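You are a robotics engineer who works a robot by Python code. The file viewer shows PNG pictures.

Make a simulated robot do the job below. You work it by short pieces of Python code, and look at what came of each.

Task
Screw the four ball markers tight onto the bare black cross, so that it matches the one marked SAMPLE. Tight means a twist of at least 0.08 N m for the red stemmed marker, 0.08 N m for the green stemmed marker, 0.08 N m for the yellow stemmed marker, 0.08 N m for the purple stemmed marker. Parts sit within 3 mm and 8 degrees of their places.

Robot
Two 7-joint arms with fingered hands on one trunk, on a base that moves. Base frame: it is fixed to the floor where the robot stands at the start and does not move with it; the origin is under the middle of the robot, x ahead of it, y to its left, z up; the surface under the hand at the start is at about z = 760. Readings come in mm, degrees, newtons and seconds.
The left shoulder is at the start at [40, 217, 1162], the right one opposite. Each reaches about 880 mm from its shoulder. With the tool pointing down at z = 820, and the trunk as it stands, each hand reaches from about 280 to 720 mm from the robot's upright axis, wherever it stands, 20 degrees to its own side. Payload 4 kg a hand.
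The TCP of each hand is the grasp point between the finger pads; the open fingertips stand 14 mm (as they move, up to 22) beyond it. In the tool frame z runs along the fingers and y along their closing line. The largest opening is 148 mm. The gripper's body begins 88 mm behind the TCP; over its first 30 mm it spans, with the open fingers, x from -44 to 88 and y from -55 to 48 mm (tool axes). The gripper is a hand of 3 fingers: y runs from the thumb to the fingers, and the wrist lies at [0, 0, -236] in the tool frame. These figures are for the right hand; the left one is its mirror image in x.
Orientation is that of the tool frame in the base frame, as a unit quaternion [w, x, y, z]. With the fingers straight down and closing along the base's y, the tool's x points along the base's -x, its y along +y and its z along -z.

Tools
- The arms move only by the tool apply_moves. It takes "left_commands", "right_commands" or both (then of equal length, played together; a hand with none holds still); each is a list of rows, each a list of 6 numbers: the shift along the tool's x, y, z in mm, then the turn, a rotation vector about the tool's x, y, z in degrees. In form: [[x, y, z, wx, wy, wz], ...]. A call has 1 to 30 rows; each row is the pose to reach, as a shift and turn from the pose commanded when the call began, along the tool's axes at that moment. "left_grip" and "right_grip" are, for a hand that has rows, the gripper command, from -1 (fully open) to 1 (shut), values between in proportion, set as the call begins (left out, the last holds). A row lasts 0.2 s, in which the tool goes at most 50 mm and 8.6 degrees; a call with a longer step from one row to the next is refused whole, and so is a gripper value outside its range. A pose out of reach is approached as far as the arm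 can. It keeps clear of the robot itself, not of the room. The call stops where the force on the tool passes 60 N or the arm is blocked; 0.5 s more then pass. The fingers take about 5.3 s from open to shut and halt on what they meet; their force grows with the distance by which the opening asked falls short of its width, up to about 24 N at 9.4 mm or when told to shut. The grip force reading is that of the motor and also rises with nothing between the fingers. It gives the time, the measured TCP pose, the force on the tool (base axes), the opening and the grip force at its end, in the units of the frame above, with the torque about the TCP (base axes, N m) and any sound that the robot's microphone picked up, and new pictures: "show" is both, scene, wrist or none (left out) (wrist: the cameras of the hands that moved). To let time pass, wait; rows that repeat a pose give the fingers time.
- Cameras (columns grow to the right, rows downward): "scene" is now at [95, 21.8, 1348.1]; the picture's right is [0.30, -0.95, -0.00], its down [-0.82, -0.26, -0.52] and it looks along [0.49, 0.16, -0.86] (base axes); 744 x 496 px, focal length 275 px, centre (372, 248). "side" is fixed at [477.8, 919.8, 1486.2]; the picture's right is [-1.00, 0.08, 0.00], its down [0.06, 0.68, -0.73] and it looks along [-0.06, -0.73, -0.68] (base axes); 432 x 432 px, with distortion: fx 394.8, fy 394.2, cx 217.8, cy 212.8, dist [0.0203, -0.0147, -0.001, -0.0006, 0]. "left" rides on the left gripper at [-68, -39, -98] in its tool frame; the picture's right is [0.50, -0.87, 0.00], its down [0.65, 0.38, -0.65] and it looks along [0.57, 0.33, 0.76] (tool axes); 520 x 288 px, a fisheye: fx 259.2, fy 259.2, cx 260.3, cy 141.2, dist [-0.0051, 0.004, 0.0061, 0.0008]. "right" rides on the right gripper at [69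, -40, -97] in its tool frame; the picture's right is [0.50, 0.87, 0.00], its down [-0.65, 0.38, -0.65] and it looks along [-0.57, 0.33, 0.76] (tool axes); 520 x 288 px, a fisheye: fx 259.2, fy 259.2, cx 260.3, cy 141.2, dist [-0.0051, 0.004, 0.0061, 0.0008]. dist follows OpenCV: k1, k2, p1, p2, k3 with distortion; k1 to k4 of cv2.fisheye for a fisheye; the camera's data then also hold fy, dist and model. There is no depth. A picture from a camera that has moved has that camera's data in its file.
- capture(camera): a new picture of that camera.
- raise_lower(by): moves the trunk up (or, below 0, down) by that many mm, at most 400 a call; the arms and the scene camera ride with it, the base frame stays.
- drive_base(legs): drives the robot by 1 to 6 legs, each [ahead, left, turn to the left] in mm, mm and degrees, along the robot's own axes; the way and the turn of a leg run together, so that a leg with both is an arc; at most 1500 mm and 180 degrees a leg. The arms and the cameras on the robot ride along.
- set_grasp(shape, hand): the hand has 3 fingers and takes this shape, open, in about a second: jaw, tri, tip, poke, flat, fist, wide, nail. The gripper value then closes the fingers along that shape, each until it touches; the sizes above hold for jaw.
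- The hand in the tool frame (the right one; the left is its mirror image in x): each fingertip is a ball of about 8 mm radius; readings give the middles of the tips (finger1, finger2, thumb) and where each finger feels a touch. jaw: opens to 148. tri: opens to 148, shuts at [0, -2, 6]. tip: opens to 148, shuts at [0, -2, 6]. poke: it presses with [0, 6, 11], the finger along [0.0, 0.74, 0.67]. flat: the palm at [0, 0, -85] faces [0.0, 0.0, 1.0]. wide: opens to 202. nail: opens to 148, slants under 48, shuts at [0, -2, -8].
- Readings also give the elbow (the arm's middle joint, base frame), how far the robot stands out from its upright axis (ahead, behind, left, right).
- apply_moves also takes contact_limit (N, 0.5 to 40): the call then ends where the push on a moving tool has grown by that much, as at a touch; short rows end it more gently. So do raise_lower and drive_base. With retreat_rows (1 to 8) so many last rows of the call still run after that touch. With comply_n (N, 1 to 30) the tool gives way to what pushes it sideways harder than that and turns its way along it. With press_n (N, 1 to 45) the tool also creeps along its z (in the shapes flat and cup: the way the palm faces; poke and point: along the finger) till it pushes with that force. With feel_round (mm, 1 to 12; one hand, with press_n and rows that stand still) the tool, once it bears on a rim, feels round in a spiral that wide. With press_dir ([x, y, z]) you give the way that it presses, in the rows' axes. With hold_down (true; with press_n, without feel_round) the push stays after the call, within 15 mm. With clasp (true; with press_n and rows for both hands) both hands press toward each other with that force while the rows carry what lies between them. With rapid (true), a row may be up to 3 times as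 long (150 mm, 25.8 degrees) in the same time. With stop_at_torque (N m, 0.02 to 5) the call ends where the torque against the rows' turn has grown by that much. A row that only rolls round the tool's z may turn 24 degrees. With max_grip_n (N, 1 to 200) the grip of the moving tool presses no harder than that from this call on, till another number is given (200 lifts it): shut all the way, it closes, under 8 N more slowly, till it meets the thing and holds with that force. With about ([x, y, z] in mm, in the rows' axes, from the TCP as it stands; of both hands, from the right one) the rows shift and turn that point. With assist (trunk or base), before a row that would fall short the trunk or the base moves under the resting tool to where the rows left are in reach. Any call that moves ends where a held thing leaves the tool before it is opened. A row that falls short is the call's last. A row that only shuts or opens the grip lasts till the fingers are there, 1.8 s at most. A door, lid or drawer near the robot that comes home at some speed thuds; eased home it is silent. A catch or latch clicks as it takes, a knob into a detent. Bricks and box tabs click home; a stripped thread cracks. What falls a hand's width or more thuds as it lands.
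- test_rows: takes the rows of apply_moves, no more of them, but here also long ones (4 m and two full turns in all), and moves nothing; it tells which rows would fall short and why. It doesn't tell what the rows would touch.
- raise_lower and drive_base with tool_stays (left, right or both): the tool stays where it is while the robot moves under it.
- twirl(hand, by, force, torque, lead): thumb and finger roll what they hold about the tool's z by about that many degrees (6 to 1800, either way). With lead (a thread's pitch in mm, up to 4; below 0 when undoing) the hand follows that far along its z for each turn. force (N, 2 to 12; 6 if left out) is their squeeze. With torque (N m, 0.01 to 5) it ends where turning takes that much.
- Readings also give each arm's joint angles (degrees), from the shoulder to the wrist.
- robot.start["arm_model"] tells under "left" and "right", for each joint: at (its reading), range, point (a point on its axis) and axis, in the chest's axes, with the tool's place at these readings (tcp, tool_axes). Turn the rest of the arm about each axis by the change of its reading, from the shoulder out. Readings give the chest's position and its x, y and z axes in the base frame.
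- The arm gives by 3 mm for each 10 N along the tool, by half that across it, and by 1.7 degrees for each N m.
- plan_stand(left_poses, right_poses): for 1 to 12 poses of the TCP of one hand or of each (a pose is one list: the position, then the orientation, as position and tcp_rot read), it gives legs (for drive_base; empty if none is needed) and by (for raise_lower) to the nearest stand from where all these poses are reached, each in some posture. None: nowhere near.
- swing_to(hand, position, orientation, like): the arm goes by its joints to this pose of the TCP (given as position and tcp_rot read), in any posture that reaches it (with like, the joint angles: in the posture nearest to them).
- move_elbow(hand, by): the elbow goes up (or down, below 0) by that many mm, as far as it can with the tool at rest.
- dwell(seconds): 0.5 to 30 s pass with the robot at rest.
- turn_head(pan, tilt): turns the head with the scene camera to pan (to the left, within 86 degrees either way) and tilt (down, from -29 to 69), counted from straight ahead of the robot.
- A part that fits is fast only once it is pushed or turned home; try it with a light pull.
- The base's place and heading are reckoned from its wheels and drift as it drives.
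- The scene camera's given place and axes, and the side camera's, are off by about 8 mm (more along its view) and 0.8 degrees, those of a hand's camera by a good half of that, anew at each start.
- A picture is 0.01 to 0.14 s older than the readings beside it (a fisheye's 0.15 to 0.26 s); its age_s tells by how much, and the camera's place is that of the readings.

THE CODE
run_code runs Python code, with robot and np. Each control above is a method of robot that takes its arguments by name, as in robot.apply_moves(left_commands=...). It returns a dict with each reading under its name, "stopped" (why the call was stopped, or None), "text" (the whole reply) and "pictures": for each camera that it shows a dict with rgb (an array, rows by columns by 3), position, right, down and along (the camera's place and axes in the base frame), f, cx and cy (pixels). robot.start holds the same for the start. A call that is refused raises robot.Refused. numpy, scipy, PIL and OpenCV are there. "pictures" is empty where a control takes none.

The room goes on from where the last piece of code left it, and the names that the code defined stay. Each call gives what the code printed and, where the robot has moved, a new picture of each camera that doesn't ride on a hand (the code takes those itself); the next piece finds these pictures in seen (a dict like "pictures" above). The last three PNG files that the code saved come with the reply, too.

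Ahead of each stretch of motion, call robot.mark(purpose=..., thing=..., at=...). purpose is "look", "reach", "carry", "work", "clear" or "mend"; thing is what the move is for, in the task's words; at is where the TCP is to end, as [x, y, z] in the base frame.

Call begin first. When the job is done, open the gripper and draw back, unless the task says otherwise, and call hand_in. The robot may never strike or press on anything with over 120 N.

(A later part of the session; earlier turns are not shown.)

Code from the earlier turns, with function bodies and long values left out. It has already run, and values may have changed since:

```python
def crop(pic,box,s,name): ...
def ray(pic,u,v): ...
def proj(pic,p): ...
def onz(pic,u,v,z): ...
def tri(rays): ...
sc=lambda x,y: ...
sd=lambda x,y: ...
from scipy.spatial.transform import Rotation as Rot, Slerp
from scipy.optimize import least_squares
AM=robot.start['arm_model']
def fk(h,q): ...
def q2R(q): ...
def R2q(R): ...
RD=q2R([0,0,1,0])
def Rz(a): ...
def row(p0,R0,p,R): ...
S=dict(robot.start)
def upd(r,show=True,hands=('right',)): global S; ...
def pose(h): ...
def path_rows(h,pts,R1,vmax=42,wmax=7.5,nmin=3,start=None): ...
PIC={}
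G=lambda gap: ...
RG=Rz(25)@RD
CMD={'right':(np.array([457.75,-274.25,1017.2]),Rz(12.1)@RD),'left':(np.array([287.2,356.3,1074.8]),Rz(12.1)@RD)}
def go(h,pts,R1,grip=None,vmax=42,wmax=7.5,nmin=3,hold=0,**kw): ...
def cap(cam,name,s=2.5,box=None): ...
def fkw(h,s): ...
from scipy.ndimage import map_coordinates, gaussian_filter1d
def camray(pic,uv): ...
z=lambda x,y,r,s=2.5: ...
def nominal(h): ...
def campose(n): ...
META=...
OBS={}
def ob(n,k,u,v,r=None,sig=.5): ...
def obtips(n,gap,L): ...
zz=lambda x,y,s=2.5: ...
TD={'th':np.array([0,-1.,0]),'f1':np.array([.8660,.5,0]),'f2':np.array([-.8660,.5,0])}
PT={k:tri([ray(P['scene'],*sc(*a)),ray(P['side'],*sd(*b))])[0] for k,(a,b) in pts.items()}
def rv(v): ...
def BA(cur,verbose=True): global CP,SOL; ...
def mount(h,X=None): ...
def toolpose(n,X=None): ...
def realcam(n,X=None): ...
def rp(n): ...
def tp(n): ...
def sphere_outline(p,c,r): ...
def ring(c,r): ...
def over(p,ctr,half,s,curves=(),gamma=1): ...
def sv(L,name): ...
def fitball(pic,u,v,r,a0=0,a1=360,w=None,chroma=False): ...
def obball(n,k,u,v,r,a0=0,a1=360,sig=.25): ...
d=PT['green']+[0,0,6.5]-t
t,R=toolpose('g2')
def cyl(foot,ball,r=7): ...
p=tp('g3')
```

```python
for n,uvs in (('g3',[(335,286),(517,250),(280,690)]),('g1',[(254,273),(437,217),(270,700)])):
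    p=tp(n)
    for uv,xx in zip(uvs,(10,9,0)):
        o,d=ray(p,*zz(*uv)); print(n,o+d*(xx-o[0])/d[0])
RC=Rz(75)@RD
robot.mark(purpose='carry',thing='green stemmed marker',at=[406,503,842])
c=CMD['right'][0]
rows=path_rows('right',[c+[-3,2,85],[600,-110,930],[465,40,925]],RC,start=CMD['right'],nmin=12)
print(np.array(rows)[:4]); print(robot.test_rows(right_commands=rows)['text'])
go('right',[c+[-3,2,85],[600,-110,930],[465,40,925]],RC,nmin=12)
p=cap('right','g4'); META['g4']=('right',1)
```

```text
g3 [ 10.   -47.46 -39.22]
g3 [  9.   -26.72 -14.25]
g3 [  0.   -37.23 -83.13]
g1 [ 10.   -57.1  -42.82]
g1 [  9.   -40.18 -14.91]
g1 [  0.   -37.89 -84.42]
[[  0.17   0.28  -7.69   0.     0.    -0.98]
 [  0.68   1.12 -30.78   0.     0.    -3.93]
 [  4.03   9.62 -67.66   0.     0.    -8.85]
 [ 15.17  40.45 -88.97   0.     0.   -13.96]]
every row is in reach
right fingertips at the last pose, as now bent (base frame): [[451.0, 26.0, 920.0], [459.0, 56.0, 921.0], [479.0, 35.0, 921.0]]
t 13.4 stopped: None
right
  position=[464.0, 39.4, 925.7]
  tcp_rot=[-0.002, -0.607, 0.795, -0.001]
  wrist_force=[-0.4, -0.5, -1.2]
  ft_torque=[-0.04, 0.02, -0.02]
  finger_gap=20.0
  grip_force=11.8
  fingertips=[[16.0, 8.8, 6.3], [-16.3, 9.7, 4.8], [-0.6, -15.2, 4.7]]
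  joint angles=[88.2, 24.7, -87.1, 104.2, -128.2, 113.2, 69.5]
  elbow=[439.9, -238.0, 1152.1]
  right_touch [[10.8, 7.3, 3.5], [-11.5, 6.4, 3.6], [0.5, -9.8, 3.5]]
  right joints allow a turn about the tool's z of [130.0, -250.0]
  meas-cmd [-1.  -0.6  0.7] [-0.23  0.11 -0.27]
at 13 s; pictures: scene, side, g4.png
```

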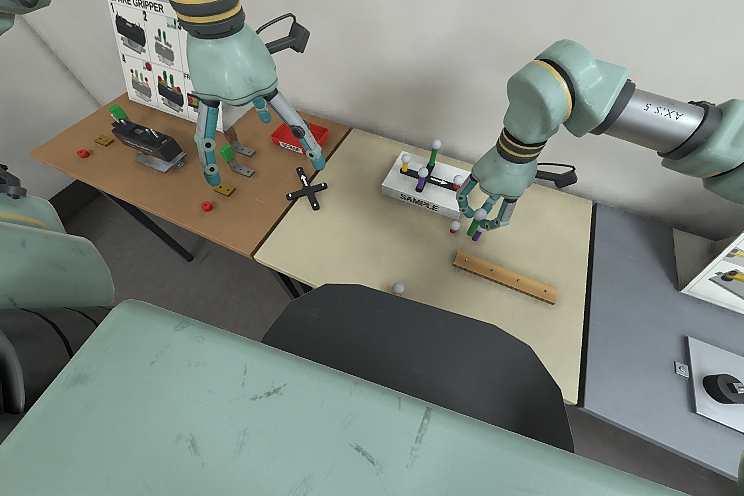

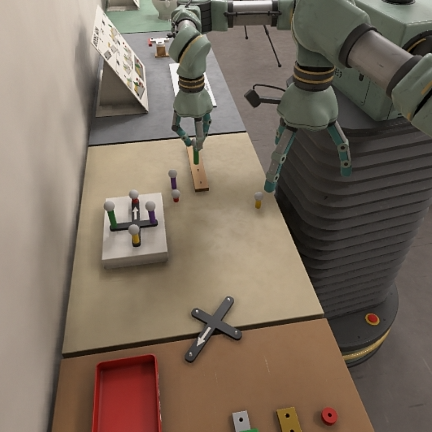

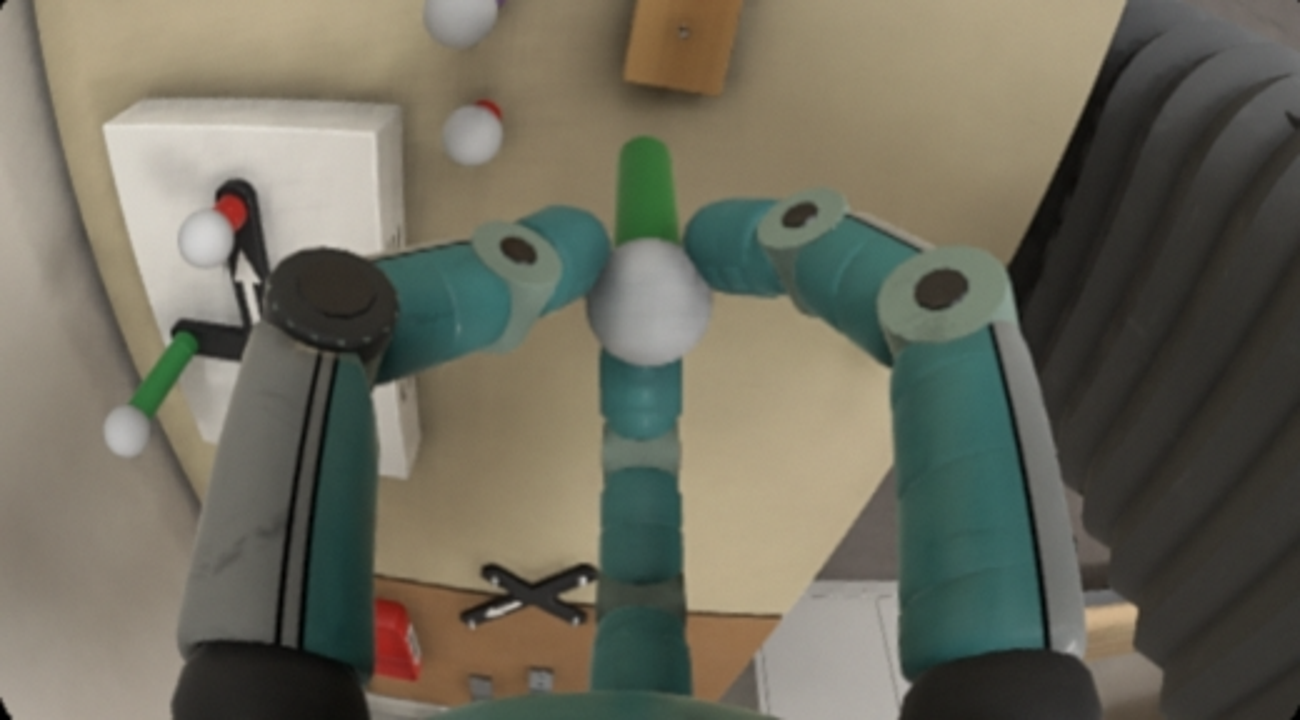

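```python
obball('g4','red',*z(473,134,31),-10,260); obball('g4','pur',*z(460,11,37),0,180,sig=.5)
ob('g4','Sred',*zz(206,238),sig=.6); ob('g4','Sgreen',*zz(127,430),sig=.6); ob('g4','h1',*zz(684,33),sig=.8)
for k,uv in dict(st_arrow=(471,621),st_tail=(583,579),st_short=(494,579),st_long=(574,622)).items(): ob('g4',k,*zz(*uv),sig=1)
BA(1)
for uv in [(246,132),(325,316),(370,431)]: print('side',onz(rp('s_side'),*uv,760))
for uv in [(254,258),(578,404),(31,155)]: print('scene',onz(rp('sc1'),*uv,760))
for uv in [(1125,2),(1012,262),(783,615)]: print('hand',onz(rp('g4'),*zz(*uv),760))
for uv in [(286,355),(441,462)]: print('cabinet',onz(rp('s_left'),*zz(*uv,2),0))
def ik(h,p,R,base,q0,chz=1161):
    C=Rz(base[2]); c=np.array([base[0],base[1],chz])+C@[3,0,0]
    pl=C.T@(np.array(p)-c); Rl=C.T@R; rg=np.array(AM[h]['range']); q0=np.array(q0,float)
    def f(q):
        a,b,_=fk(h,q); return np.r_[a-pl,Rot.from_matrix(b@Rl.T).as_rotvec(degrees=True)*5,(q-q0)*np.array([.02,.005,.02,.005,.005,.005,.002])]
    s=least_squares(f,np.clip(q0,rg[:,0]+1,rg[:,1]-1),bounds=(rg[:,0],rg[:,1])); J=fk(h,s.x)[2]@C.T+c
    return s.x.round(0),round(float(np.linalg.norm(s.fun[:6])),1),J[3].round(0),J[5].round(0)
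def Rhold(dirn,tilt): return Rz(dirn-90)@Rot.from_euler('x',-tilt,degrees=True).as_matrix()@RD
print(Rhold(100,48))
B=(-60,420,12)
for p in ([406,503,840],[499,541,800],[482,447,825],[413,423,812],[302,122,804],[525,76,790],[531,19,817]): print(p,ik('right',p,RC,B,S['right_joint angles']))
for d in (70,85,100): print(d,ik('left',[489,526,780],Rhold(d,48),B,S['left_joint angles']))
print(ik('left',[406,503,856],Rhold(150,48),B,S['left_joint angles']))
```

```text
g4 red [188.44  53.75  11.91   0.09]
g4 pur [183.62   4.54  14.12   0.08]
('m', 'left') [-0.17 -2.05 -4.14  0.24  0.03 -0.07] +- [2.38 2.23 2.47 0.31 0.27 0.25]
('m', 'right') [1.97 5.57 2.83 0.04 0.13 0.01] +- [0.32 0.38 0.88 0.12 0.12 0.09]
('m', 'scene') [-3.67  2.43  5.15 -0.62  0.21 -0.26] +- [2.91 4.19 2.57 0.36 0.23 0.18]
('m', 'side') [ 1.02 -0.41 -0.04 -0.14 -0.12  0.26] +- [4.39 4.37 4.87 0.25 0.26 0.33]
('st', 0) [ 1.04 -0.22 -0.02] +- [1.51 2.41 0.22]
('st', 1) [-0.  0.  0.] +- [0. 0. 0.]
('x', 'Sgreen') [675.82 207.94 868.33] +- [1.23 1.53 1.43]
('x', 'Spur') [582.76 200.28 853.01] +- [1.47 1.75 1.93]
('x', 'Sred') [631.51 119.42 825.75] +- [1.21 1.3  1.62]
('x', 'Syel') [619.86 264.5  840.59] +- [1.57 1.94 2.04]
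('x', 'green') [ 685.18 -196.96  825.28] +- [0.65 0.68 1.38]
('x', 'h1') [454.05  17.77 772.33] +- [0.76 0.98 1.59]
('x', 'h4') [ 469.06 -162.25  772.75] +- [1.07 1.15 2.04]
('x', 'pur') [532.31  19.17 810.74] +- [0.57 0.82 1.21]
('x', 'red') [526.55  75.59 783.14] +- [0.65 0.96 1.54]
('x', 'st_arrow') [502.51 542.3  767.44] +- [1.72 2.65 2.23]
('x', 'st_long') [409.25 504.68 767.77] +- [1.67 2.51 2.17]
('x', 'st_short') [485.5  448.08 767.99] +- [1.52 2.28 2.09]
('x', 'st_tail') [416.01 424.28 768.05] +- [1.5  2.19 2.07]
('x', 'yel') [303.59 122.15 796.33] +- [1.22 1.43 1.88]
('o', 147.6) [-0.3  -0.22] +- [0.52 0.43]
('o', 36.1) [1.08 0.16] +- [0.26 0.42]
('o', 47.1) [0.93 0.1 ] +- [0.28 0.42]
r [12.38  8.83 -0.  ] +- [0.15 0.12 0.14]
cost 14.248208833960486 213
side [ 281.2  -258.68  760.  ]
side [217.12 479.82 760.  ]
side [205.19 703.91 760.  ]
scene [212.67 459.34 760.  ]
scene [ 277.49 -269.06  760.  ]
scene [ 145.6  1293.46  760.  ]
hand [265.45 -73.27 760.  ]
hand [251.05  76.67 760.  ]
hand [222.59 465.9  760.  ]
cabinet [-304.8  1664.95    0.  ]
cabinet [-1183.34  1585.53     0.  ]
[[-0.98 -0.12  0.13]
 [-0.17  0.66 -0.73]
 [ 0.   -0.74 -0.67]]
[406, 503, 840] (array([  80.,   15.,  -92.,   94., -132.,  104.,   74.]), 0.0, array([ 384.,  226., 1100.]), array([ 406.,  503., 1076.]))
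[499, 541, 800] (array([  77.,    4.,  -92.,   60., -130.,   98.,   54.]), 0.0, array([ 372.,  297., 1081.]), array([ 499.,  541., 1036.]))
[482, 447, 825] (array([  79.,   21.,  -92.,   83., -130.,  100.,   59.]), 0.0, array([ 383.,  188., 1097.]), array([ 482.,  447., 1061.]))
[413, 423, 812] (array([  78.,   27.,  -94.,  102., -134.,  100.,   73.]), 0.0, array([ 376.,  149., 1088.]), array([ 413.,  423., 1048.]))
[302, 122, 804] (array([  73.,   80., -100.,  134., -136.,   87.,   58.]), 0.0, array([ 181., -113., 1131.]), array([ 302.,  122., 1040.]))
[525, 76, 790] (array([  76.,   60.,  -94.,   78., -119.,   87.,   21.]), 0.0, array([ 283.,  -36., 1109.]), array([ 525.,   76., 1026.]))
[531, 19, 817] (array([  78.,   64.,  -93.,   73., -118.,   90.,   10.]), 0.0, array([ 270.,  -51., 1122.]), array([ 531.,   19., 1053.]))
70 (array([  69.,   -2.,  -85.,   11.,  -89.,  108., -151.]), 8.9, array([ 276.,  668., 1037.]), array([538., 690., 942.]))
85 (array([  70.,   14.,  -94.,   46.,  -67.,   76., -116.]), 0.0, array([ 252.,  770., 1036.]), array([504., 700., 938.]))
100 (array([ 70.,  23., -98.,  66., -64.,  51., -89.]), 0.0, array([ 229.,  819., 1042.]), array([459., 698., 938.]))
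(array([  69.,   33.,  -91.,  122., -164.,   67.,   38.]), 28.5, array([ 193.,  871., 1046.]), array([ 280.,  606., 1029.]))
at 13 s; pictures: none, as the robot has not moved
```

```python
robot.mark(purpose='carry',thing='green stemmed marker',at=[409,505,842])
r=upd(robot.drive_base(legs=[[35,403,0]]),hands=('left','right')); print(r['robot x, y, heading'],r['chest axes'])
if r['stopped'] is None:
    robot.mark(purpose='reach',thing='bare black cross',at=[492,528,780])
    r=upd(robot.set_grasp(shape='poke',hand='left'),hands=('left','right'))
cap('right','g5'); META['g5']=('right',2)
cap('left','l1'); META['l1']=('left',2)
```

```text
t 16.5 stopped: None
left
  position=[234.7, 756.7, 1073.7]
  tcp_rot=[-0.001, -0.104, 0.995, -0.002]
  wrist_force=[0.2, 0.6, -0.1]
  ft_torque=[0.0, 0.0, -0.02]
  finger_gap=147.7
  grip_force=0.0
  fingertips=[[-71.2, 40.9, 5.4], [70.8, 40.4, 5.4], [0.1, -81.2, 5.4]]
  joint angles=[111.3, 59.2, -84.8, 125.9, -112.8, 127.9, -66.0]
  elbow=[62.7, 964.9, 1241.5]
right
  position=[411.2, 439.6, 926.4]
  tcp_rot=[-0.003, -0.608, 0.794, -0.001]
  wrist_force=[0.5, 0.1, -0.5]
  ft_torque=[0.02, -0.03, -0.03]
  finger_gap=19.6
  grip_force=12.1
  fingertips=[[16.0, 8.8, 6.3], [-15.5, 9.4, 4.5], [0.5, -15.7, 5.0]]
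  joint angles=[88.2, 24.7, -87.2, 104.3, -128.3, 113.2, 69.6]
  elbow=[382.5, 160.7, 1151.6]
  right_touch [[10.7, 6.4, 4.0], [-11.2, 6.8, 3.7], [-0.5, -11.3, 3.9]]
[-57.0, 413.7, 11.9] [[0.9782, 0.2075, -0.0044], [-0.2075, 0.9782, -0.0019], [0.0039, 0.0028, 1.0]]
t 18.1 stopped: None
left
  position=[235.6, 756.3, 1073.9]
  tcp_rot=[-0.001, -0.104, 0.995, -0.001]
  wrist_force=[0.7, 0.3, -0.9]
  ft_torque=[0.02, 0.0, 0.03]
  finger_gap=0.1
  grip_force=0.1
  fingertips=[[-14.3, 8.7, -30.1], [15.0, 7.7, -29.4], [0.2, 2.6, 4.4]]
  joint angles=[111.3, 59.2, -84.8, 125.9, -112.8, 127.9, -65.9]
  elbow=[62.7, 964.9, 1241.5]
right
  position=[411.6, 438.3, 926.2]
  tcp_rot=[-0.003, -0.607, 0.795, -0.001]
  wrist_force=[0.5, 0.9, 0.0]
  ft_torque=[0.01, -0.01, 0.03]
  finger_gap=19.6
  grip_force=12.0
  fingertips=[[16.0, 8.8, 6.3], [-15.5, 9.4, 4.5], [0.5, -15.7, 5.0]]
  joint angles=[88.2, 24.7, -87.1, 104.3, -128.3, 113.2, 69.6]
  elbow=[382.5, 160.7, 1151.6]
  right_touch [[11.2, 6.7, 3.9], [-11.3, 6.4, 5.1], [0.5, -10.7, 3.9]]
at 18 s; pictures: scene, side, g5.png, l1.png
```

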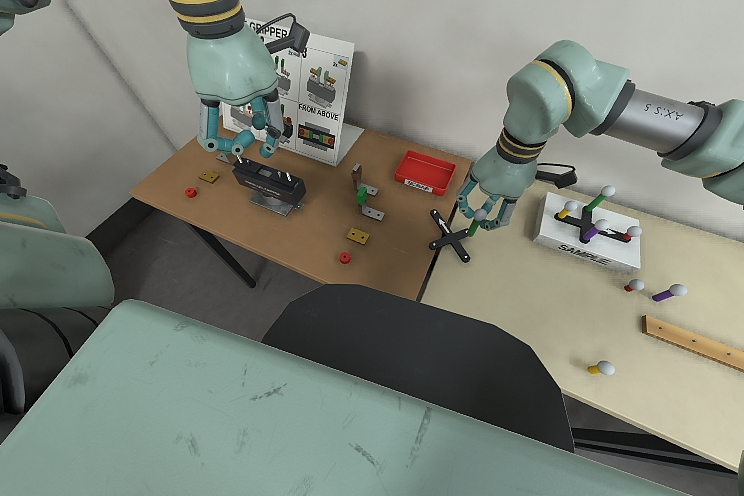

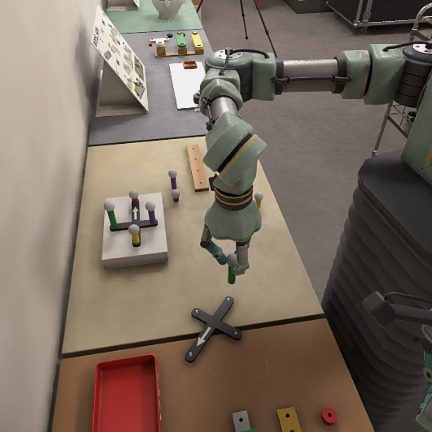

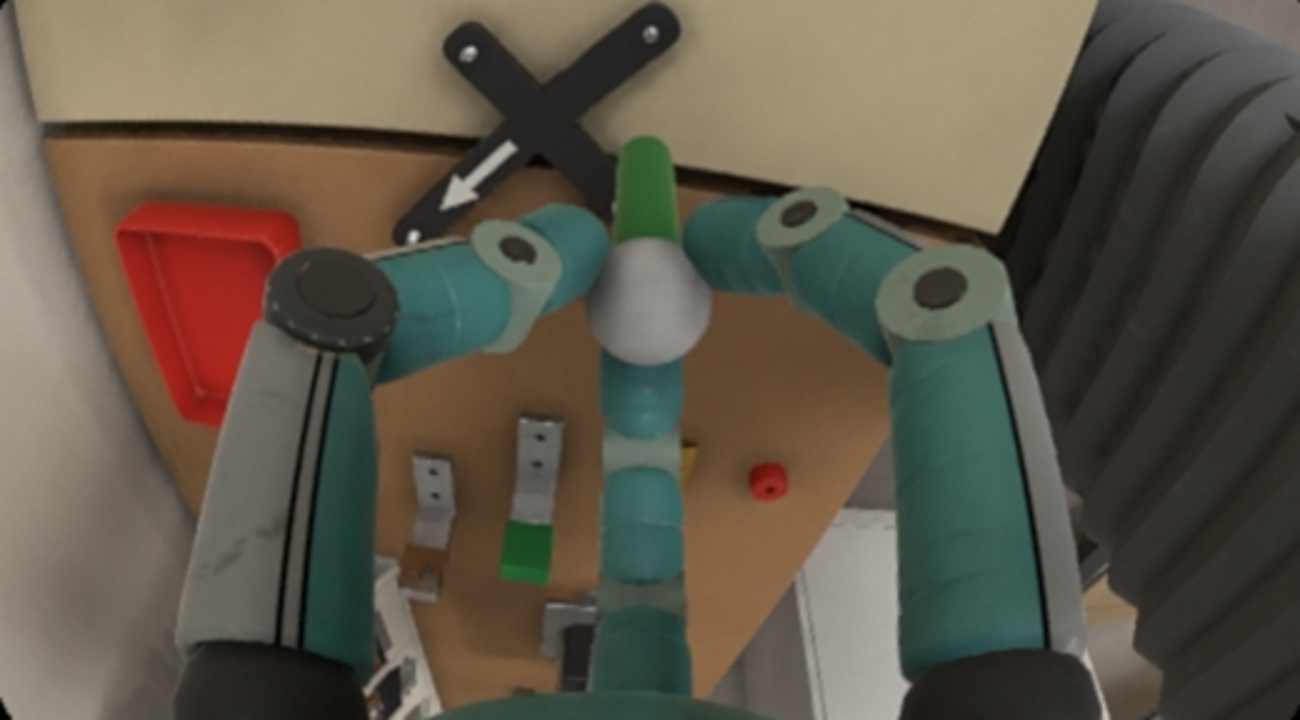

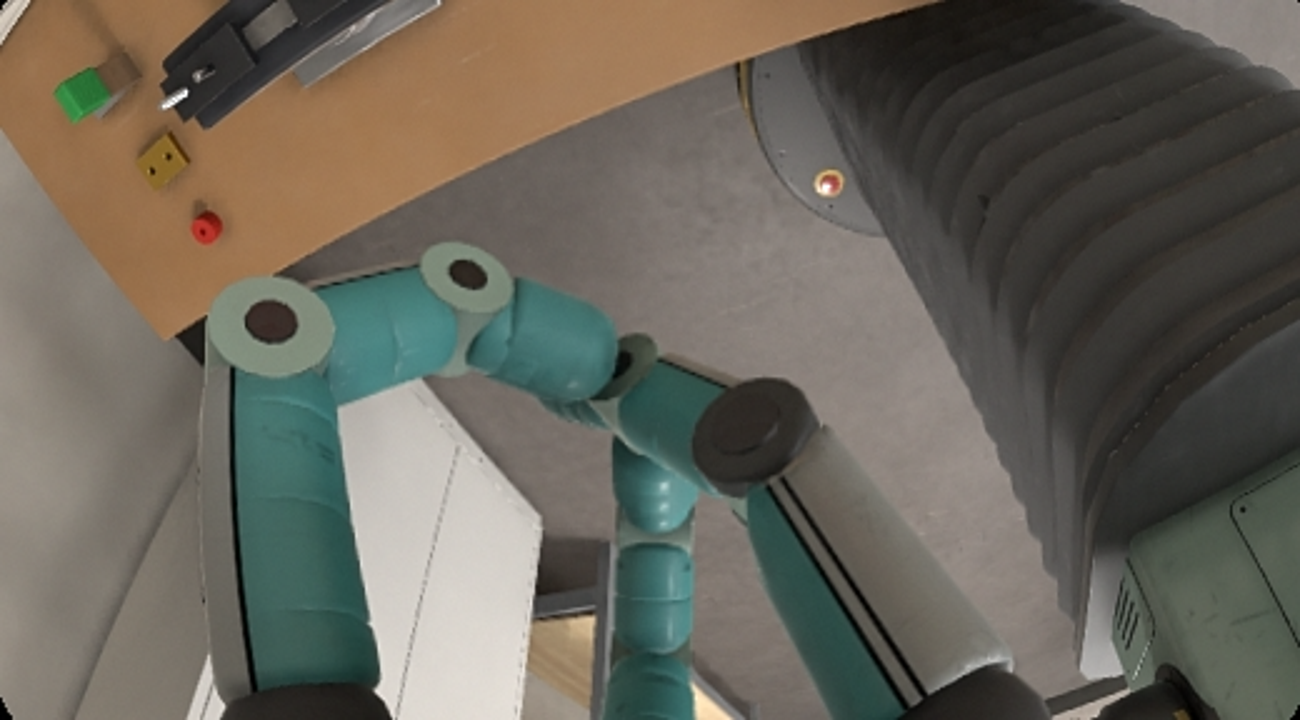

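```python
def cap(cam,name,s=2.5,box=None,n=5,st=2,save=True):
    rs=[robot.capture(camera=cam) for _ in range(n)]; p=dict(rs[-1]['pictures'][cam])
    p['rgb']=np.uint8(np.round(np.mean([r['pictures'][cam]['rgb'] for r in rs],0)))
    p['S']=dict(S); p['CMD']=dict(CMD); PIC[name]=p; META[name]=(cam,st)
    if save: crop(p,box or (0,0,p['rgb'].shape[1],p['rgb'].shape[0]),s,name+'.png')
    return p
cap('right','g5',9,(145,0,285,110))
cap('scene','sc2',4,(330,140,744,400))
cap('side','sd2',9,(170,240,270,370),st=0)
```

```text
at 18 s; pictures: g5.png, sc2.png, sd2.png
```

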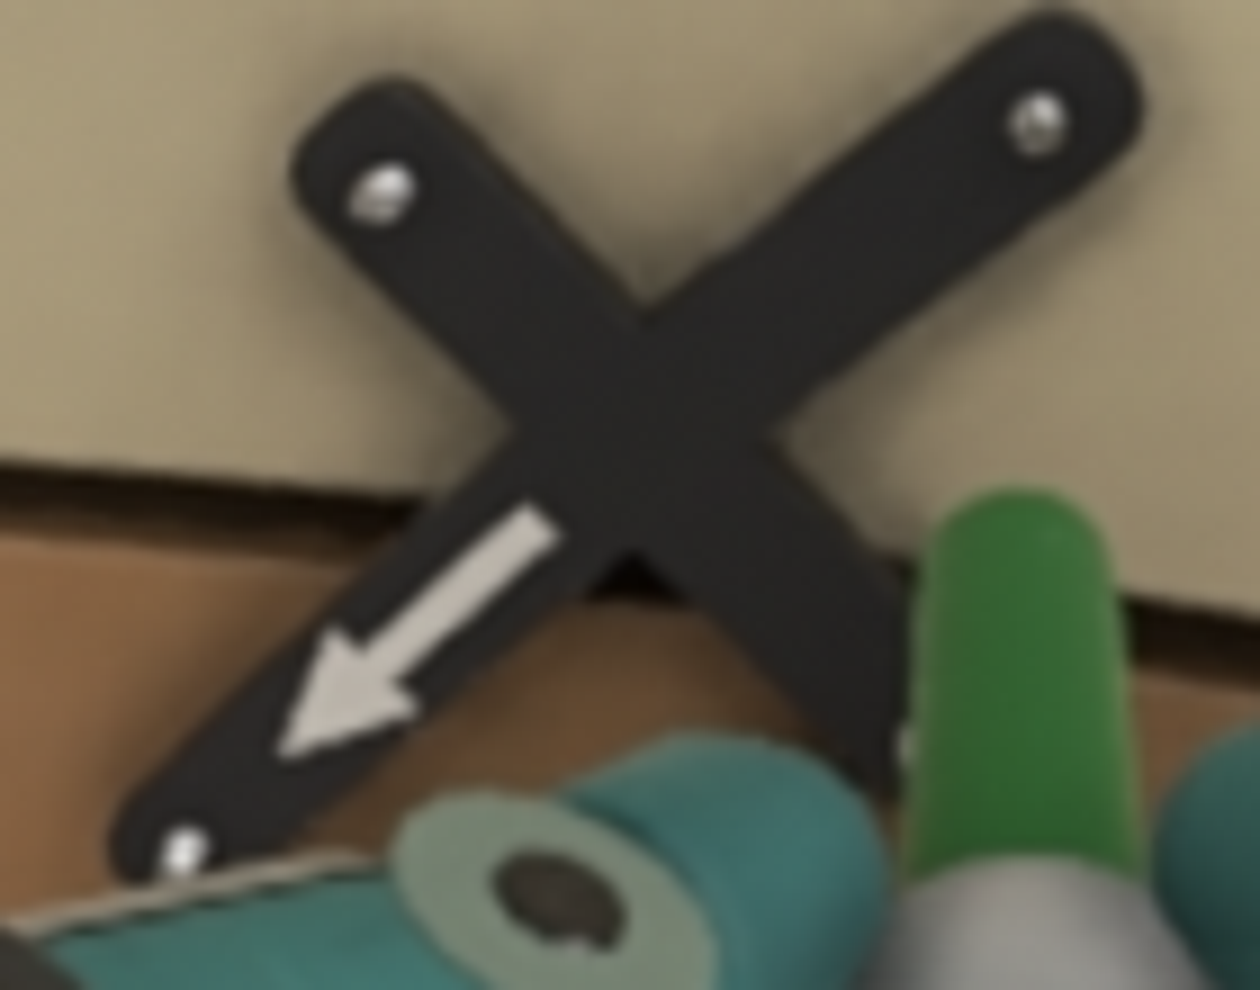

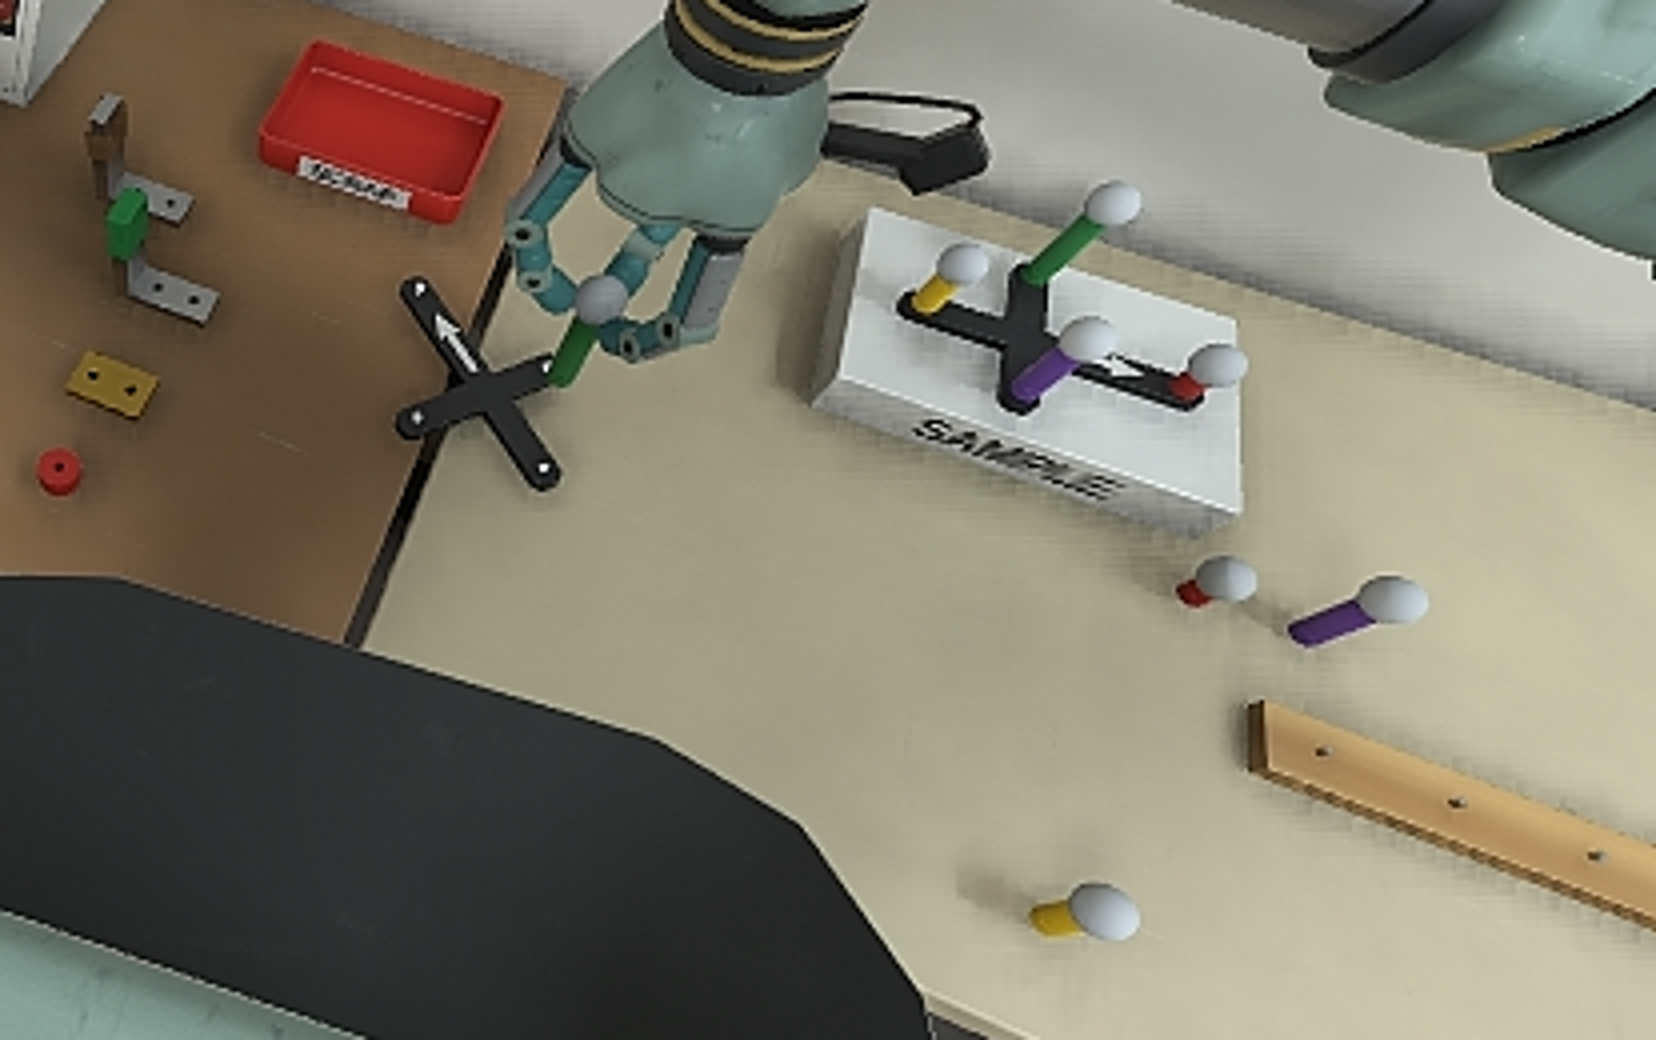

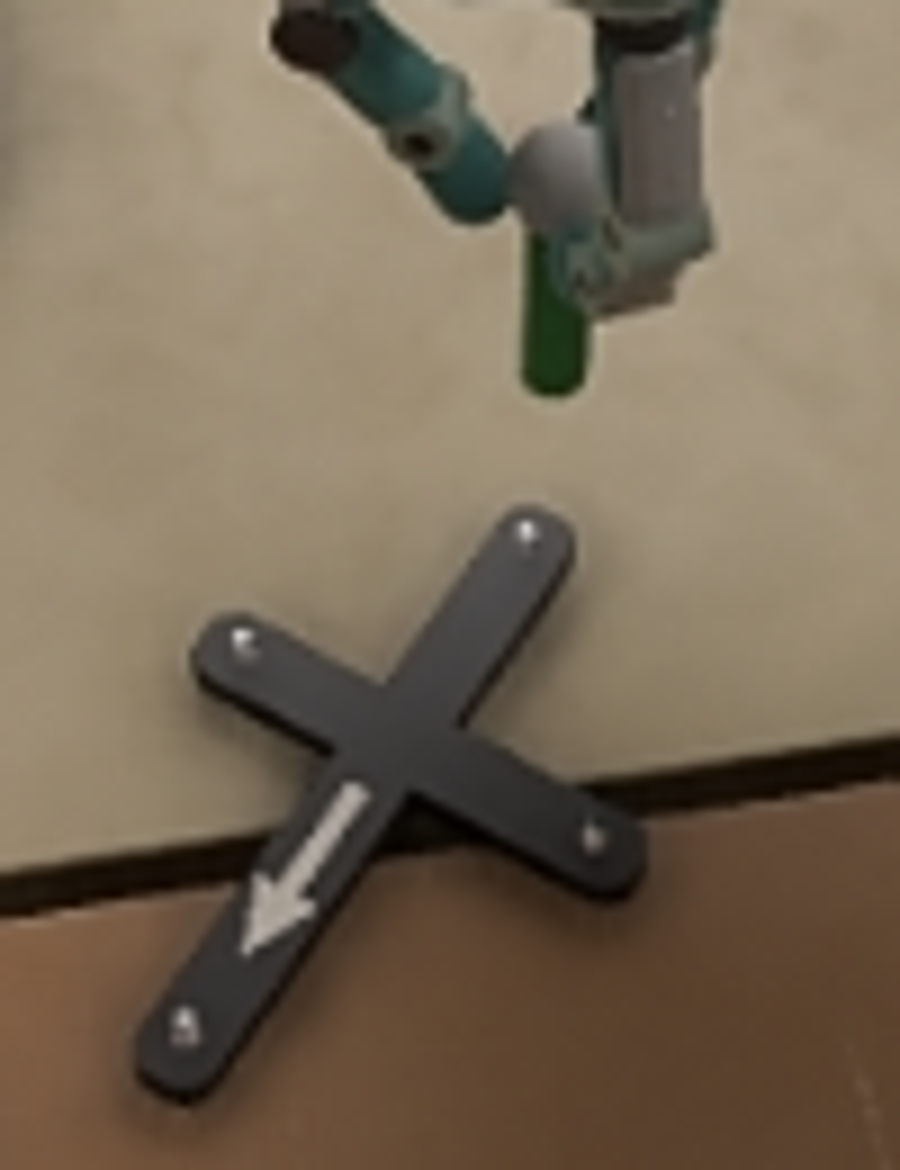

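```python
c5=lambda x,y:(145+x/9-.5,y/9-.5); c2=lambda x,y:(330+x/4-.5,140+y/4-.5); cs=lambda x,y:(170+x/9-.5,240+y/9-.5)
for k,uv in dict(st_arrow=(181,860),st_tail=(1038,124),st_short=(381,195),atip=(274,759),atail=(545,519)).items(): ob('g5',k,*c5(*uv),sig=.5)
for k,uv in dict(st_arrow=(420,289),st_tail=(543,468),st_short=(548,368),st_long=(417,417),red=(1226,578),pur=(1393,599),yel=(1104,911),Sred=(1218,366),Sgreen=(1113,203),Syel=(962,264),Spur=(1088,339),h1=(1324,751),atip=(434,311)).items(): ob('sc2',k,*c2(*uv),sig=.4)
for k,uv in dict(st_arrow=(184,1026),st_tail=(528,534),st_short=(245,641),st_long=(593,836),atip=(243,959),atail=(357,789)).items(): ob('s_side',k,*cs(*uv),sig=.4)
PT['atip']=np.array([490,526,765.]);PT['atail']=np.array([462,486,765.])
BA(2)
p=rp('sc2')
for nm,uv,zh in (('tray',(455,222),760),('tray',(265,165),760),('br1',(210,322),760),('br1',(130,290),760),('br2',(183,222),760),('plate',(140,415),760)): print(nm,onz(p,*c2(*uv),zh))
print(tri([ray(p,*c2(125,205)),ray(rp('g5'),*zz(526,572))]),tri([ray(p,*c2(105,110)),ray(rp('g5'),*zz(424,595))]))
```

```text
('m', 'left') [-0.13 -1.95 -4.15  0.24  0.05 -0.08] +- [2.33 2.17 2.22 0.31 0.26 0.24]
('m', 'right') [1.97 5.6  2.82 0.05 0.13 0.02] +- [0.31 0.37 0.88 0.12 0.12 0.09]
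('m', 'scene') [-3.33  2.56  5.54 -0.61  0.16 -0.32] +- [2.27 3.48 2.32 0.29 0.18 0.16]
('m', 'side') [ 1.05 -0.16  0.07 -0.13 -0.12  0.21] +- [4.11 4.1  4.4  0.24 0.25 0.3 ]
('st', 0) [-2.12 -2.59 -0.15] +- [2.14 2.84 0.22]
('st', 1) [-3.06 -2.39 -0.09] +- [1.87 2.58 0.22]
('st', 2) [0. 0. 0.] +- [0. 0. 0.]
('x', 'Sgreen') [673.13 204.64 868.2 ] +- [1.68 1.59 1.36]
('x', 'Spur') [580.06 196.98 853.04] +- [1.77 1.51 1.73]
('x', 'Sred') [628.44 115.88 825.82] +- [1.82 1.61 1.48]
('x', 'Syel') [617.04 260.88 840.01] +- [1.72 1.49 1.83]
('x', 'atail') [458.71 483.13 763.24] +- [0.87 1.1  2.05]
('x', 'atip') [488.34 523.04 765.17] +- [0.97 1.21 1.93]
('x', 'green') [ 681.84 -200.34  825.21] +- [2.56 2.03 1.35]
('x', 'h1') [451.07  14.6  772.52] +- [1.82 1.68 1.49]
('x', 'h4') [ 465.75 -165.34  772.8 ] +- [2.51 2.11 2.02]
('x', 'pur') [529.27  15.94 810.76] +- [1.8  1.69 1.19]
('x', 'red') [523.62  72.4  783.05] +- [1.66 1.55 1.44]
('x', 'st_arrow') [500.09 539.01 767.49] +- [0.97 1.26 1.85]
('x', 'st_long') [407.46 501.62 767.39] +- [0.98 1.21 1.93]
('x', 'st_short') [483.09 444.71 767.82] +- [0.88 0.97 1.84]
('x', 'st_tail') [413.3  421.44 767.42] +- [0.75 0.89 1.8 ]
('x', 'yel') [300.56 119.   796.31] +- [1.55 1.68 1.75]
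('o', 147.6) [-0.3  -0.22] +- [0.52 0.43]
('o', 36.1) [1.08 0.16] +- [0.26 0.42]
('o', 47.1) [0.93 0.1 ] +- [0.28 0.42]
r [12.38  8.83 -0.01] +- [0.14 0.12 0.14]
cost 19.375252053429882 273
tray [572.73 541.98 760.  ]
tray [554.47 680.87 760.  ]
br1 [412.5  648.12 760.  ]
br1 [408.97 706.91 760.  ]
br2 [478.28 705.51 760.  ]
plate [328.25 651.48 760.  ]
(array([414.82, 711.64, 832.43]), [1.1, 1.1]) (array([477.54, 764.45, 834.09]), [0.6, 0.6])
at 18 s; pictures: none, as the robot has not moved
```

```python
def chain(P_,r):
    o=[]
    for a,b in zip(P_[:-1],P_[1:]):
        a=np.array(a,float);b=np.array(b,float); n=int(np.linalg.norm(b-a)/5)+2
        o+=[np.r_[a+(b-a)*t,r] for t in np.linspace(0,1,n)]
    return o
def handmodel(h,shape):
    sg=1 if h=='right' else -1; o=[]
    prof={'grip':[(37,-84),(47.5,-39),(27,-14),(17,6)],'open':[(37,-84),(55,-42),(37,-15),(28,6)],'pk':[(37,-84),(38,-38),(18,-13),(-2,5)],'curl':[(37,-84),(66,-48),(42,-28),(17,-30)]}
    for k,d in TD.items():
        pr=prof[shape] if shape!='poke' else prof['pk' if k=='th' else 'curl']
        o+=chain([d*r+[0,0,z_] for r,z_ in pr],9.5)+[np.r_[d*pr[1][0]+[0,0,pr[1][1]],13]]
        o+=chain([d*36+[0,0,-100],d*22+[0,0,-135]],17)
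    o+=chain([[0,0,-122],[0,0,-190]],36)+[np.array([0,0,-236,55.])]
    e=np.array([sg*.866,-.5,0]); o+=[np.r_[e*88+[0,0,-108],22]]+chain([e*88+[0,0,-115],e*30+[0,0,-130]],12)
    return np.array(o)
def place(M,p,R): return np.c_[M[:,:3]@R.T+np.array(p),M[:,3]]
def clr(A,B): return round(float((np.linalg.norm(A[:,None,:3]-B[None,:,:3],axis=2)-A[:,None,3]-B[None,:,3]).min()))
ML=handmodel('left','poke'); MR=handmodel('right','open')
HB={'green':65.3,'pur':51,'yel':37,'red':23}; STD={'green':'st_long','pur':'st_short','yel':'st_tail','red':'st_arrow'}
def marker(k,xy=None,z0=765):
    xy=PT[STD[k]][:2] if xy is None else xy
    return np.array(chain([[*xy,z0],[*xy,z0+HB[k]]],7)+[np.r_[xy,z0+HB[k],12.5]])
TIPL=np.array([0,2,5.])
others=np.array(chain([[412,710,765],[415,712,828]],16)+chain([[478,762,765],[478,764,828]],16)+chain([[580,545,783],[562,682,783]],8))
for d in (80,90,100):
  for tl in (40,48):
    R=Rhold(d,tl); A=place(ML,np.array([488.2,522.9,773])-R@TIPL,R)
    print(d,tl,'stud',clr(A,np.array([[*PT['st_arrow'][:2],769,3]])),'others',clr(A,others),'green',clr(A,marker('green')),'minz',np.sort((A[:,2]-A[:,3])[np.linalg.norm(A[:,:2]-[488,523],axis=1)>20])[0].round())
    for k in ('green','pur','yel'):
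        print('   ',k,[clr(A,place(MR,[*PT[STD[k]][:2],765+HB[k]+5],Rz(ps)@RD)) for ps in range(-30,121,15)])
```

```text
80 40 stud 8 others 4 green 57 minz 777.0
    green [27, 22, 21, 23, 31, 43, 40, 33, 27, 22, 21]
    pur [26, 35, 41, 31, 21, 14, 12, 17, 26, 35, 41]
    yel [76, 63, 52, 46, 45, 51, 62, 75, 76, 63, 52]
80 48 stud 8 others 0 green 60 minz 771.0
    green [32, 29, 28, 32, 38, 48, 46, 39, 32, 29, 28]
    pur [32, 43, 47, 37, 26, 18, 17, 22, 32, 43, 47]
    yel [84, 71, 60, 53, 52, 57, 67, 80, 84, 71, 60]
90 40 stud 8 others 11 green 56 minz 777.0
    green [28, 21, 16, 17, 25, 33, 41, 33, 28, 21, 16]
    pur [26, 36, 40, 31, 21, 13, 12, 17, 26, 36, 40]
    yel [76, 63, 52, 46, 46, 52, 62, 75, 76, 63, 52]
90 48 stud 8 others 9 green 57 minz 771.0
    green [31, 28, 25, 25, 30, 40, 46, 38, 31, 28, 25]
    pur [32, 43, 48, 38, 27, 19, 17, 22, 32, 43, 48]
    yel [84, 71, 60, 53, 52, 57, 67, 79, 84, 71, 60]
100 40 stud 8 others 20 green 47 minz 777.0
    green [27, 18, 11, 11, 17, 22, 32, 34, 27, 18, 11]
    pur [26, 36, 40, 30, 21, 13, 12, 17, 26, 36, 40]
    yel [76, 63, 52, 46, 46, 52, 63, 76, 76, 63, 52]
100 48 stud 8 others 19 green 48 minz 771.0
    green [31, 26, 21, 18, 21, 31, 40, 37, 31, 26, 21]
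    pur [31, 42, 48, 38, 27, 19, 17, 21, 31, 42, 48]
    yel [84, 70, 59, 52, 51, 56, 66, 79, 84, 70, 59]
at 18 s; pictures: none, as the robot has not moved
```

```python
def cyl_sdf(o,D,foot,top,r):
    ax=top-foot; L=np.linalg.norm(ax); ax=ax/L
    t=np.arange(np.linalg.norm(top-o)-20,np.linalg.norm(foot-o)+20,.1) if np.linalg.norm(top-o)<np.linalg.norm(foot-o) else np.arange(np.linalg.norm(foot-o)-20,np.linalg.norm(top-o)+20,.1)
    Q=(o-foot)+D[:,None,:]*t[None,:,None]; h=Q@ax; rad=np.sqrt(np.maximum((Q**2).sum(2)-h**2,0))-r
    dz=-h; s=np.where((rad>0)&(dz>0),np.hypot(rad,dz),np.maximum(rad,dz)); return s.min(1)
def cyl_outline(p,foot,top,r,frac=.6):
    ax=top-foot; ax=ax/np.linalg.norm(ax); a=np.cross(ax,[1,0.1,0]); a/=np.linalg.norm(a); b=np.cross(ax,a); th=np.linspace(0,2*np.pi,73)[:-1,None]
    n=np.cos(th)*a+np.sin(th)*b; rim=foot+r*n; vis=((p['position']-rim)*n).sum(1)>0
    i0=[i for i in range(72) if vis[i] and not vis[i-1]][0]; ids=[(i0+j)%72 for j in range(vis.sum())]
    hs=np.arange(1.5,np.linalg.norm(top-foot)*frac,1.5)
    return np.array([rim[ids[0]]+ax*h for h in hs[::-1]]+[rim[i] for i in ids]+[rim[ids[-1]]+ax*h for h in hs])
def edgepts(p,C,w=2.5,chroma=False):
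    im=p['rgb'].astype(float)
    if chroma: im=im-im.mean(2,keepdims=True)
    U=proj(p,C); T=np.gradient(U,axis=0); T/=np.linalg.norm(T,axis=1)[:,None]; N=np.c_[T[:,1],-T[:,0]]; E=[];W=[]
    for u,n in zip(U,N):
        X=u+np.arange(-w,w,.1)[:,None]*n
        pr=np.stack([map_coordinates(im[:,:,c],[X[:,1],X[:,0]],order=1,mode='nearest') for c in range(3)],1)
        g=np.linalg.norm(gaussian_filter1d(pr,6,axis=0,order=1,mode='nearest'),axis=1); E.append(X[g.argmax()]); W.append(g.max())
    return np.array(E),np.minimum(1,np.array(W)/np.median(W))
def wr(p,E): return camray(p,E)@np.array([p['right'],p['down'],p['along']])
def fitstem(p,ball,ax0,L,r=7,freeL=False,frac=.5):
    ax0=np.array(ax0,float); x=np.array([0,0,r,L],float)
    def ft(x):
        a=ax0*L+[x[0],x[1],0]; return ball+a/np.linalg.norm(a)*x[3]
    for w in (4,2.5,2):
        E,W=edgepts(p,cyl_outline(p,ft(x),ball,x[2],frac),w); D=wr(p,E)
        s=least_squares(lambda x:np.r_[W*cyl_sdf(p['position'],D,ft(x),ball,x[2]),(x[:2]*20 if freeL else (x[3]-L)*20)],x,loss='soft_l1',f_scale=.15,diff_step=None); x=s.x
    return ft(x),x,np.median(np.abs(s.fun))
print('standing',fitstem(rp('g2'),PT['green'],[0,0,-1],65.3,freeL=True),fitstem(rp('g2'),PT['green'],[0,0,-1],65.3),fitstem(rp('g1'),PT['green'],[0,0,-1],65.3,frac=.3))
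def ballintool(n,u,v,r,arcs):
    p=tp(n); f=fitball(p,u,v,r,arcs,chroma=True); print('ball px',f)
    return p['position']+wr(p,f[:2])[0]*SOL['r'][0]/np.sin(f[2]/259.2)
for n in ('g3','g4','g5'):
    b=ballintool(n,259.3,120.3,25,[(-5,50),(145,185),(250,290),(65,125)]); print(n,b,fitstem(tp(n),b,[0,-.03,1],65.3))
ft,x,_=fitstem(tp('g5'),b,[0,-.03,1],65.3)
t,R=toolpose('g5'); p=tp('g5'); L=[over(p,(258,98),50,5,[sphere_outline(p,b,12.4),cyl_outline(p,ft,b,x[2])])]
for n in ('sc2','sd2'):
    p=rp(n); B_,F_=t+R@b,t+R@ft; L.append(over(p,proj(p,(B_+F_)/2),25,10,[sphere_outline(p,B_,12.4),cyl_outline(p,F_,B_,7)]))
sv(L,'a.png')
```

```text
standing (array([ 681.96, -200.35,  759.21]), array([ 0.11, -0.01,  7.26, 66.  ]), np.float64(0.11695455553621756)) (array([ 681.87, -200.73,  759.91]), array([ 0.02, -0.39,  7.2 , 65.3 ]), np.float64(0.0558344514318843)) (array([ 681.89, -200.64,  759.91]), array([ 0.05, -0.3 ,  7.19, 65.3 ]), np.float64(0.06143881911363427))
ball px [258.79 120.13  25.56   0.18]
g3 [-0.28  1.97  2.53] (array([ 0.35,  0.21, 67.8 ]), array([ 0.64,  0.2 ,  7.18, 65.3 ]), np.float64(0.05673215252512219))
ball px [259.08 120.42  25.58   0.21]
g4 [-0.27  2.13  2.37] (array([ 0.32,  0.23, 67.64]), array([ 0.59,  0.06,  7.08, 65.3 ]), np.float64(0.06115280007594315))
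ball px [258.83 120.1   25.62   0.19]
g5 [-0.11  1.89  2.29] (array([-0.2 ,  0.63, 67.58]), array([-0.1 ,  0.69,  7.76, 65.3 ]), np.float64(0.1098014638601148))
box (208, 48) s 5
box (450, 199) s 10
box (207, 244) s 10
at 18 s; pictures: a.png
```

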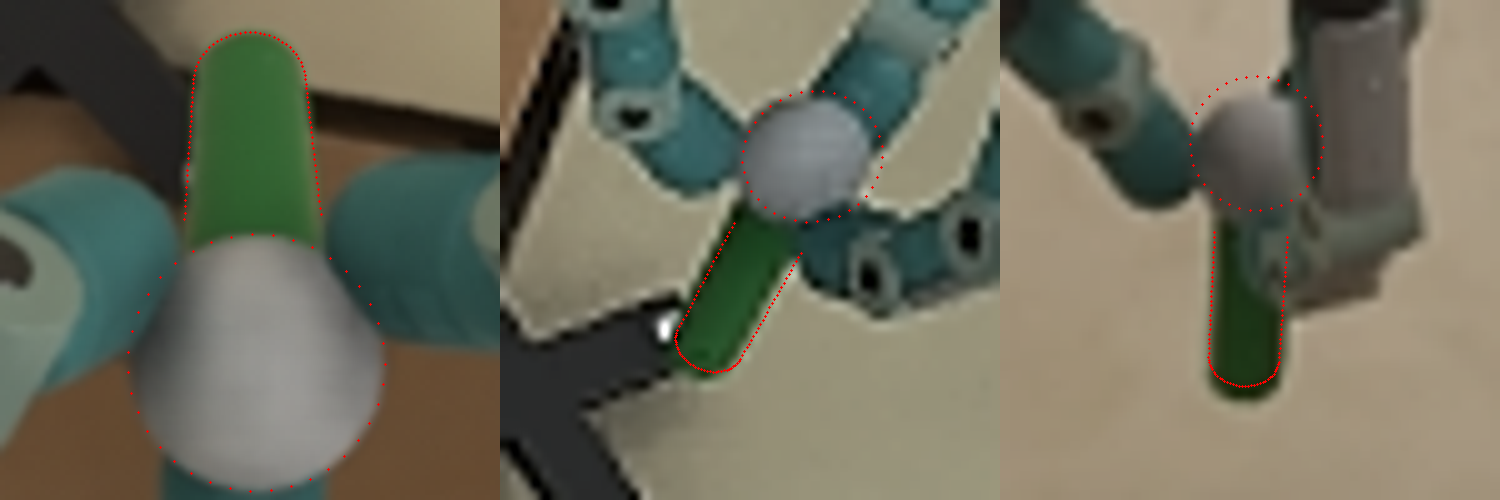

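```python
CMD={'right':(np.array([411.4,439,926.3]),Rz(74.9)@RD),'left':(np.array([235.1,756.5,1073.8]),Rz(12.0)@RD)}
def go2(Lp,LR,Rp,RR,nmin=3,hold=0,vmax=42,**kw):
    n=max(len(path_rows('left',Lp,LR,vmax,start=CMD['left'],nmin=nmin)),len(path_rows('right',Rp,RR,vmax,start=CMD['right'],nmin=nmin)))
    a=path_rows('left',Lp,LR,vmax,start=CMD['left'],nmin=n); b=path_rows('right',Rp,RR,vmax,start=CMD['right'],nmin=n)
    t=robot.test_rows(left_commands=a,right_commands=b)['text']; print(t); assert t.startswith('every row')
    r=upd(robot.apply_moves(left_commands=a+[a[-1]]*hold,right_commands=b+[b[-1]]*hold,**kw),hands=('left','right'))
    CMD['left']=(np.array(Lp[-1],float),LR); CMD['right']=(np.array(Rp[-1],float),RR)
    for h in CMD: p,R=pose(h); print(h,'meas-cmd',p-CMD[h][0],Rot.from_matrix(R@CMD[h][1].T).as_rotvec(degrees=True))
    return r
RH=Rhold(98,45); HA=np.array([488.2,522.9,773])-RH@TIPL; print(HA)
FT=np.array([.3,.2,68])
robot.mark(purpose='reach',thing='bare black cross',at=HA.tolist())
go2([[400,690,1000],HA+[-5,35,110],HA+[0,0,16]],RH,[[408,495,905],[407.5,501.6,872]],Rz(70)@RD,nmin=12)
cap('right','g6'); cap('left','l2')
```

```text
[487.9  525.   777.95]
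every row is in reach
left fingertips at the last pose, as now bent (base frame): [[498.0, 553.0, 810.0], [468.0, 549.0, 810.0], [487.0, 522.0, 789.0]]
right fingertips at the last pose, as now bent (base frame): [[393.0, 489.0, 865.0], [404.0, 518.0, 866.0], [422.0, 496.0, 866.0]]
t 22.5 stopped: None
left
  position=[486.5, 523.9, 794.3]
  tcp_rot=[0.026, -0.065, 0.921, -0.384]
  wrist_force=[0.7, 0.5, 0.1]
  ft_torque=[0.0, 0.01, 0.02]
  finger_gap=0.1
  grip_force=0.0
  fingertips=[[-16.9, 10.4, -31.9], [16.4, 9.3, -31.9], [-0.1, 0.4, 6.1]]
  joint angles=[59.6, 22.3, -70.1, 69.5, -99.5, 71.4, -82.2]
  elbow=[209.3, 807.5, 994.7]
right
  position=[407.7, 500.2, 870.1]
  tcp_rot=[0.001, -0.574, 0.819, 0.0]
  wrist_force=[-0.2, -0.2, -0.6]
  ft_torque=[0.02, -0.01, 0.02]
  finger_gap=19.7
  grip_force=12.2
  fingertips=[[16.1, 8.9, 4.8], [-16.2, 8.8, 5.4], [0.5, -15.7, 5.0]]
  joint angles=[82.1, 15.1, -88.7, 95.9, -133.1, 109.4, 77.3]
  elbow=[385.4, 219.3, 1116.3]
  right_touch [[10.9, 7.2, 3.6], [-11.1, 7.4, 4.2], [0.3, -11.3, 4.7]]
  left joints allow a turn about the tool's z of [90.0, -260.0]
  right joints allow a turn about the tool's z of [110.0, -260.0]
right meas-cmd [ 0.2 -1.4 -1.9] [ 0.07 -0.09  0.05]
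left meas-cmd [-1.4  -1.1   0.35] [-0.27  0.08  0.03]
at 23 s; pictures: scene, side, g6.png, l2.png
```

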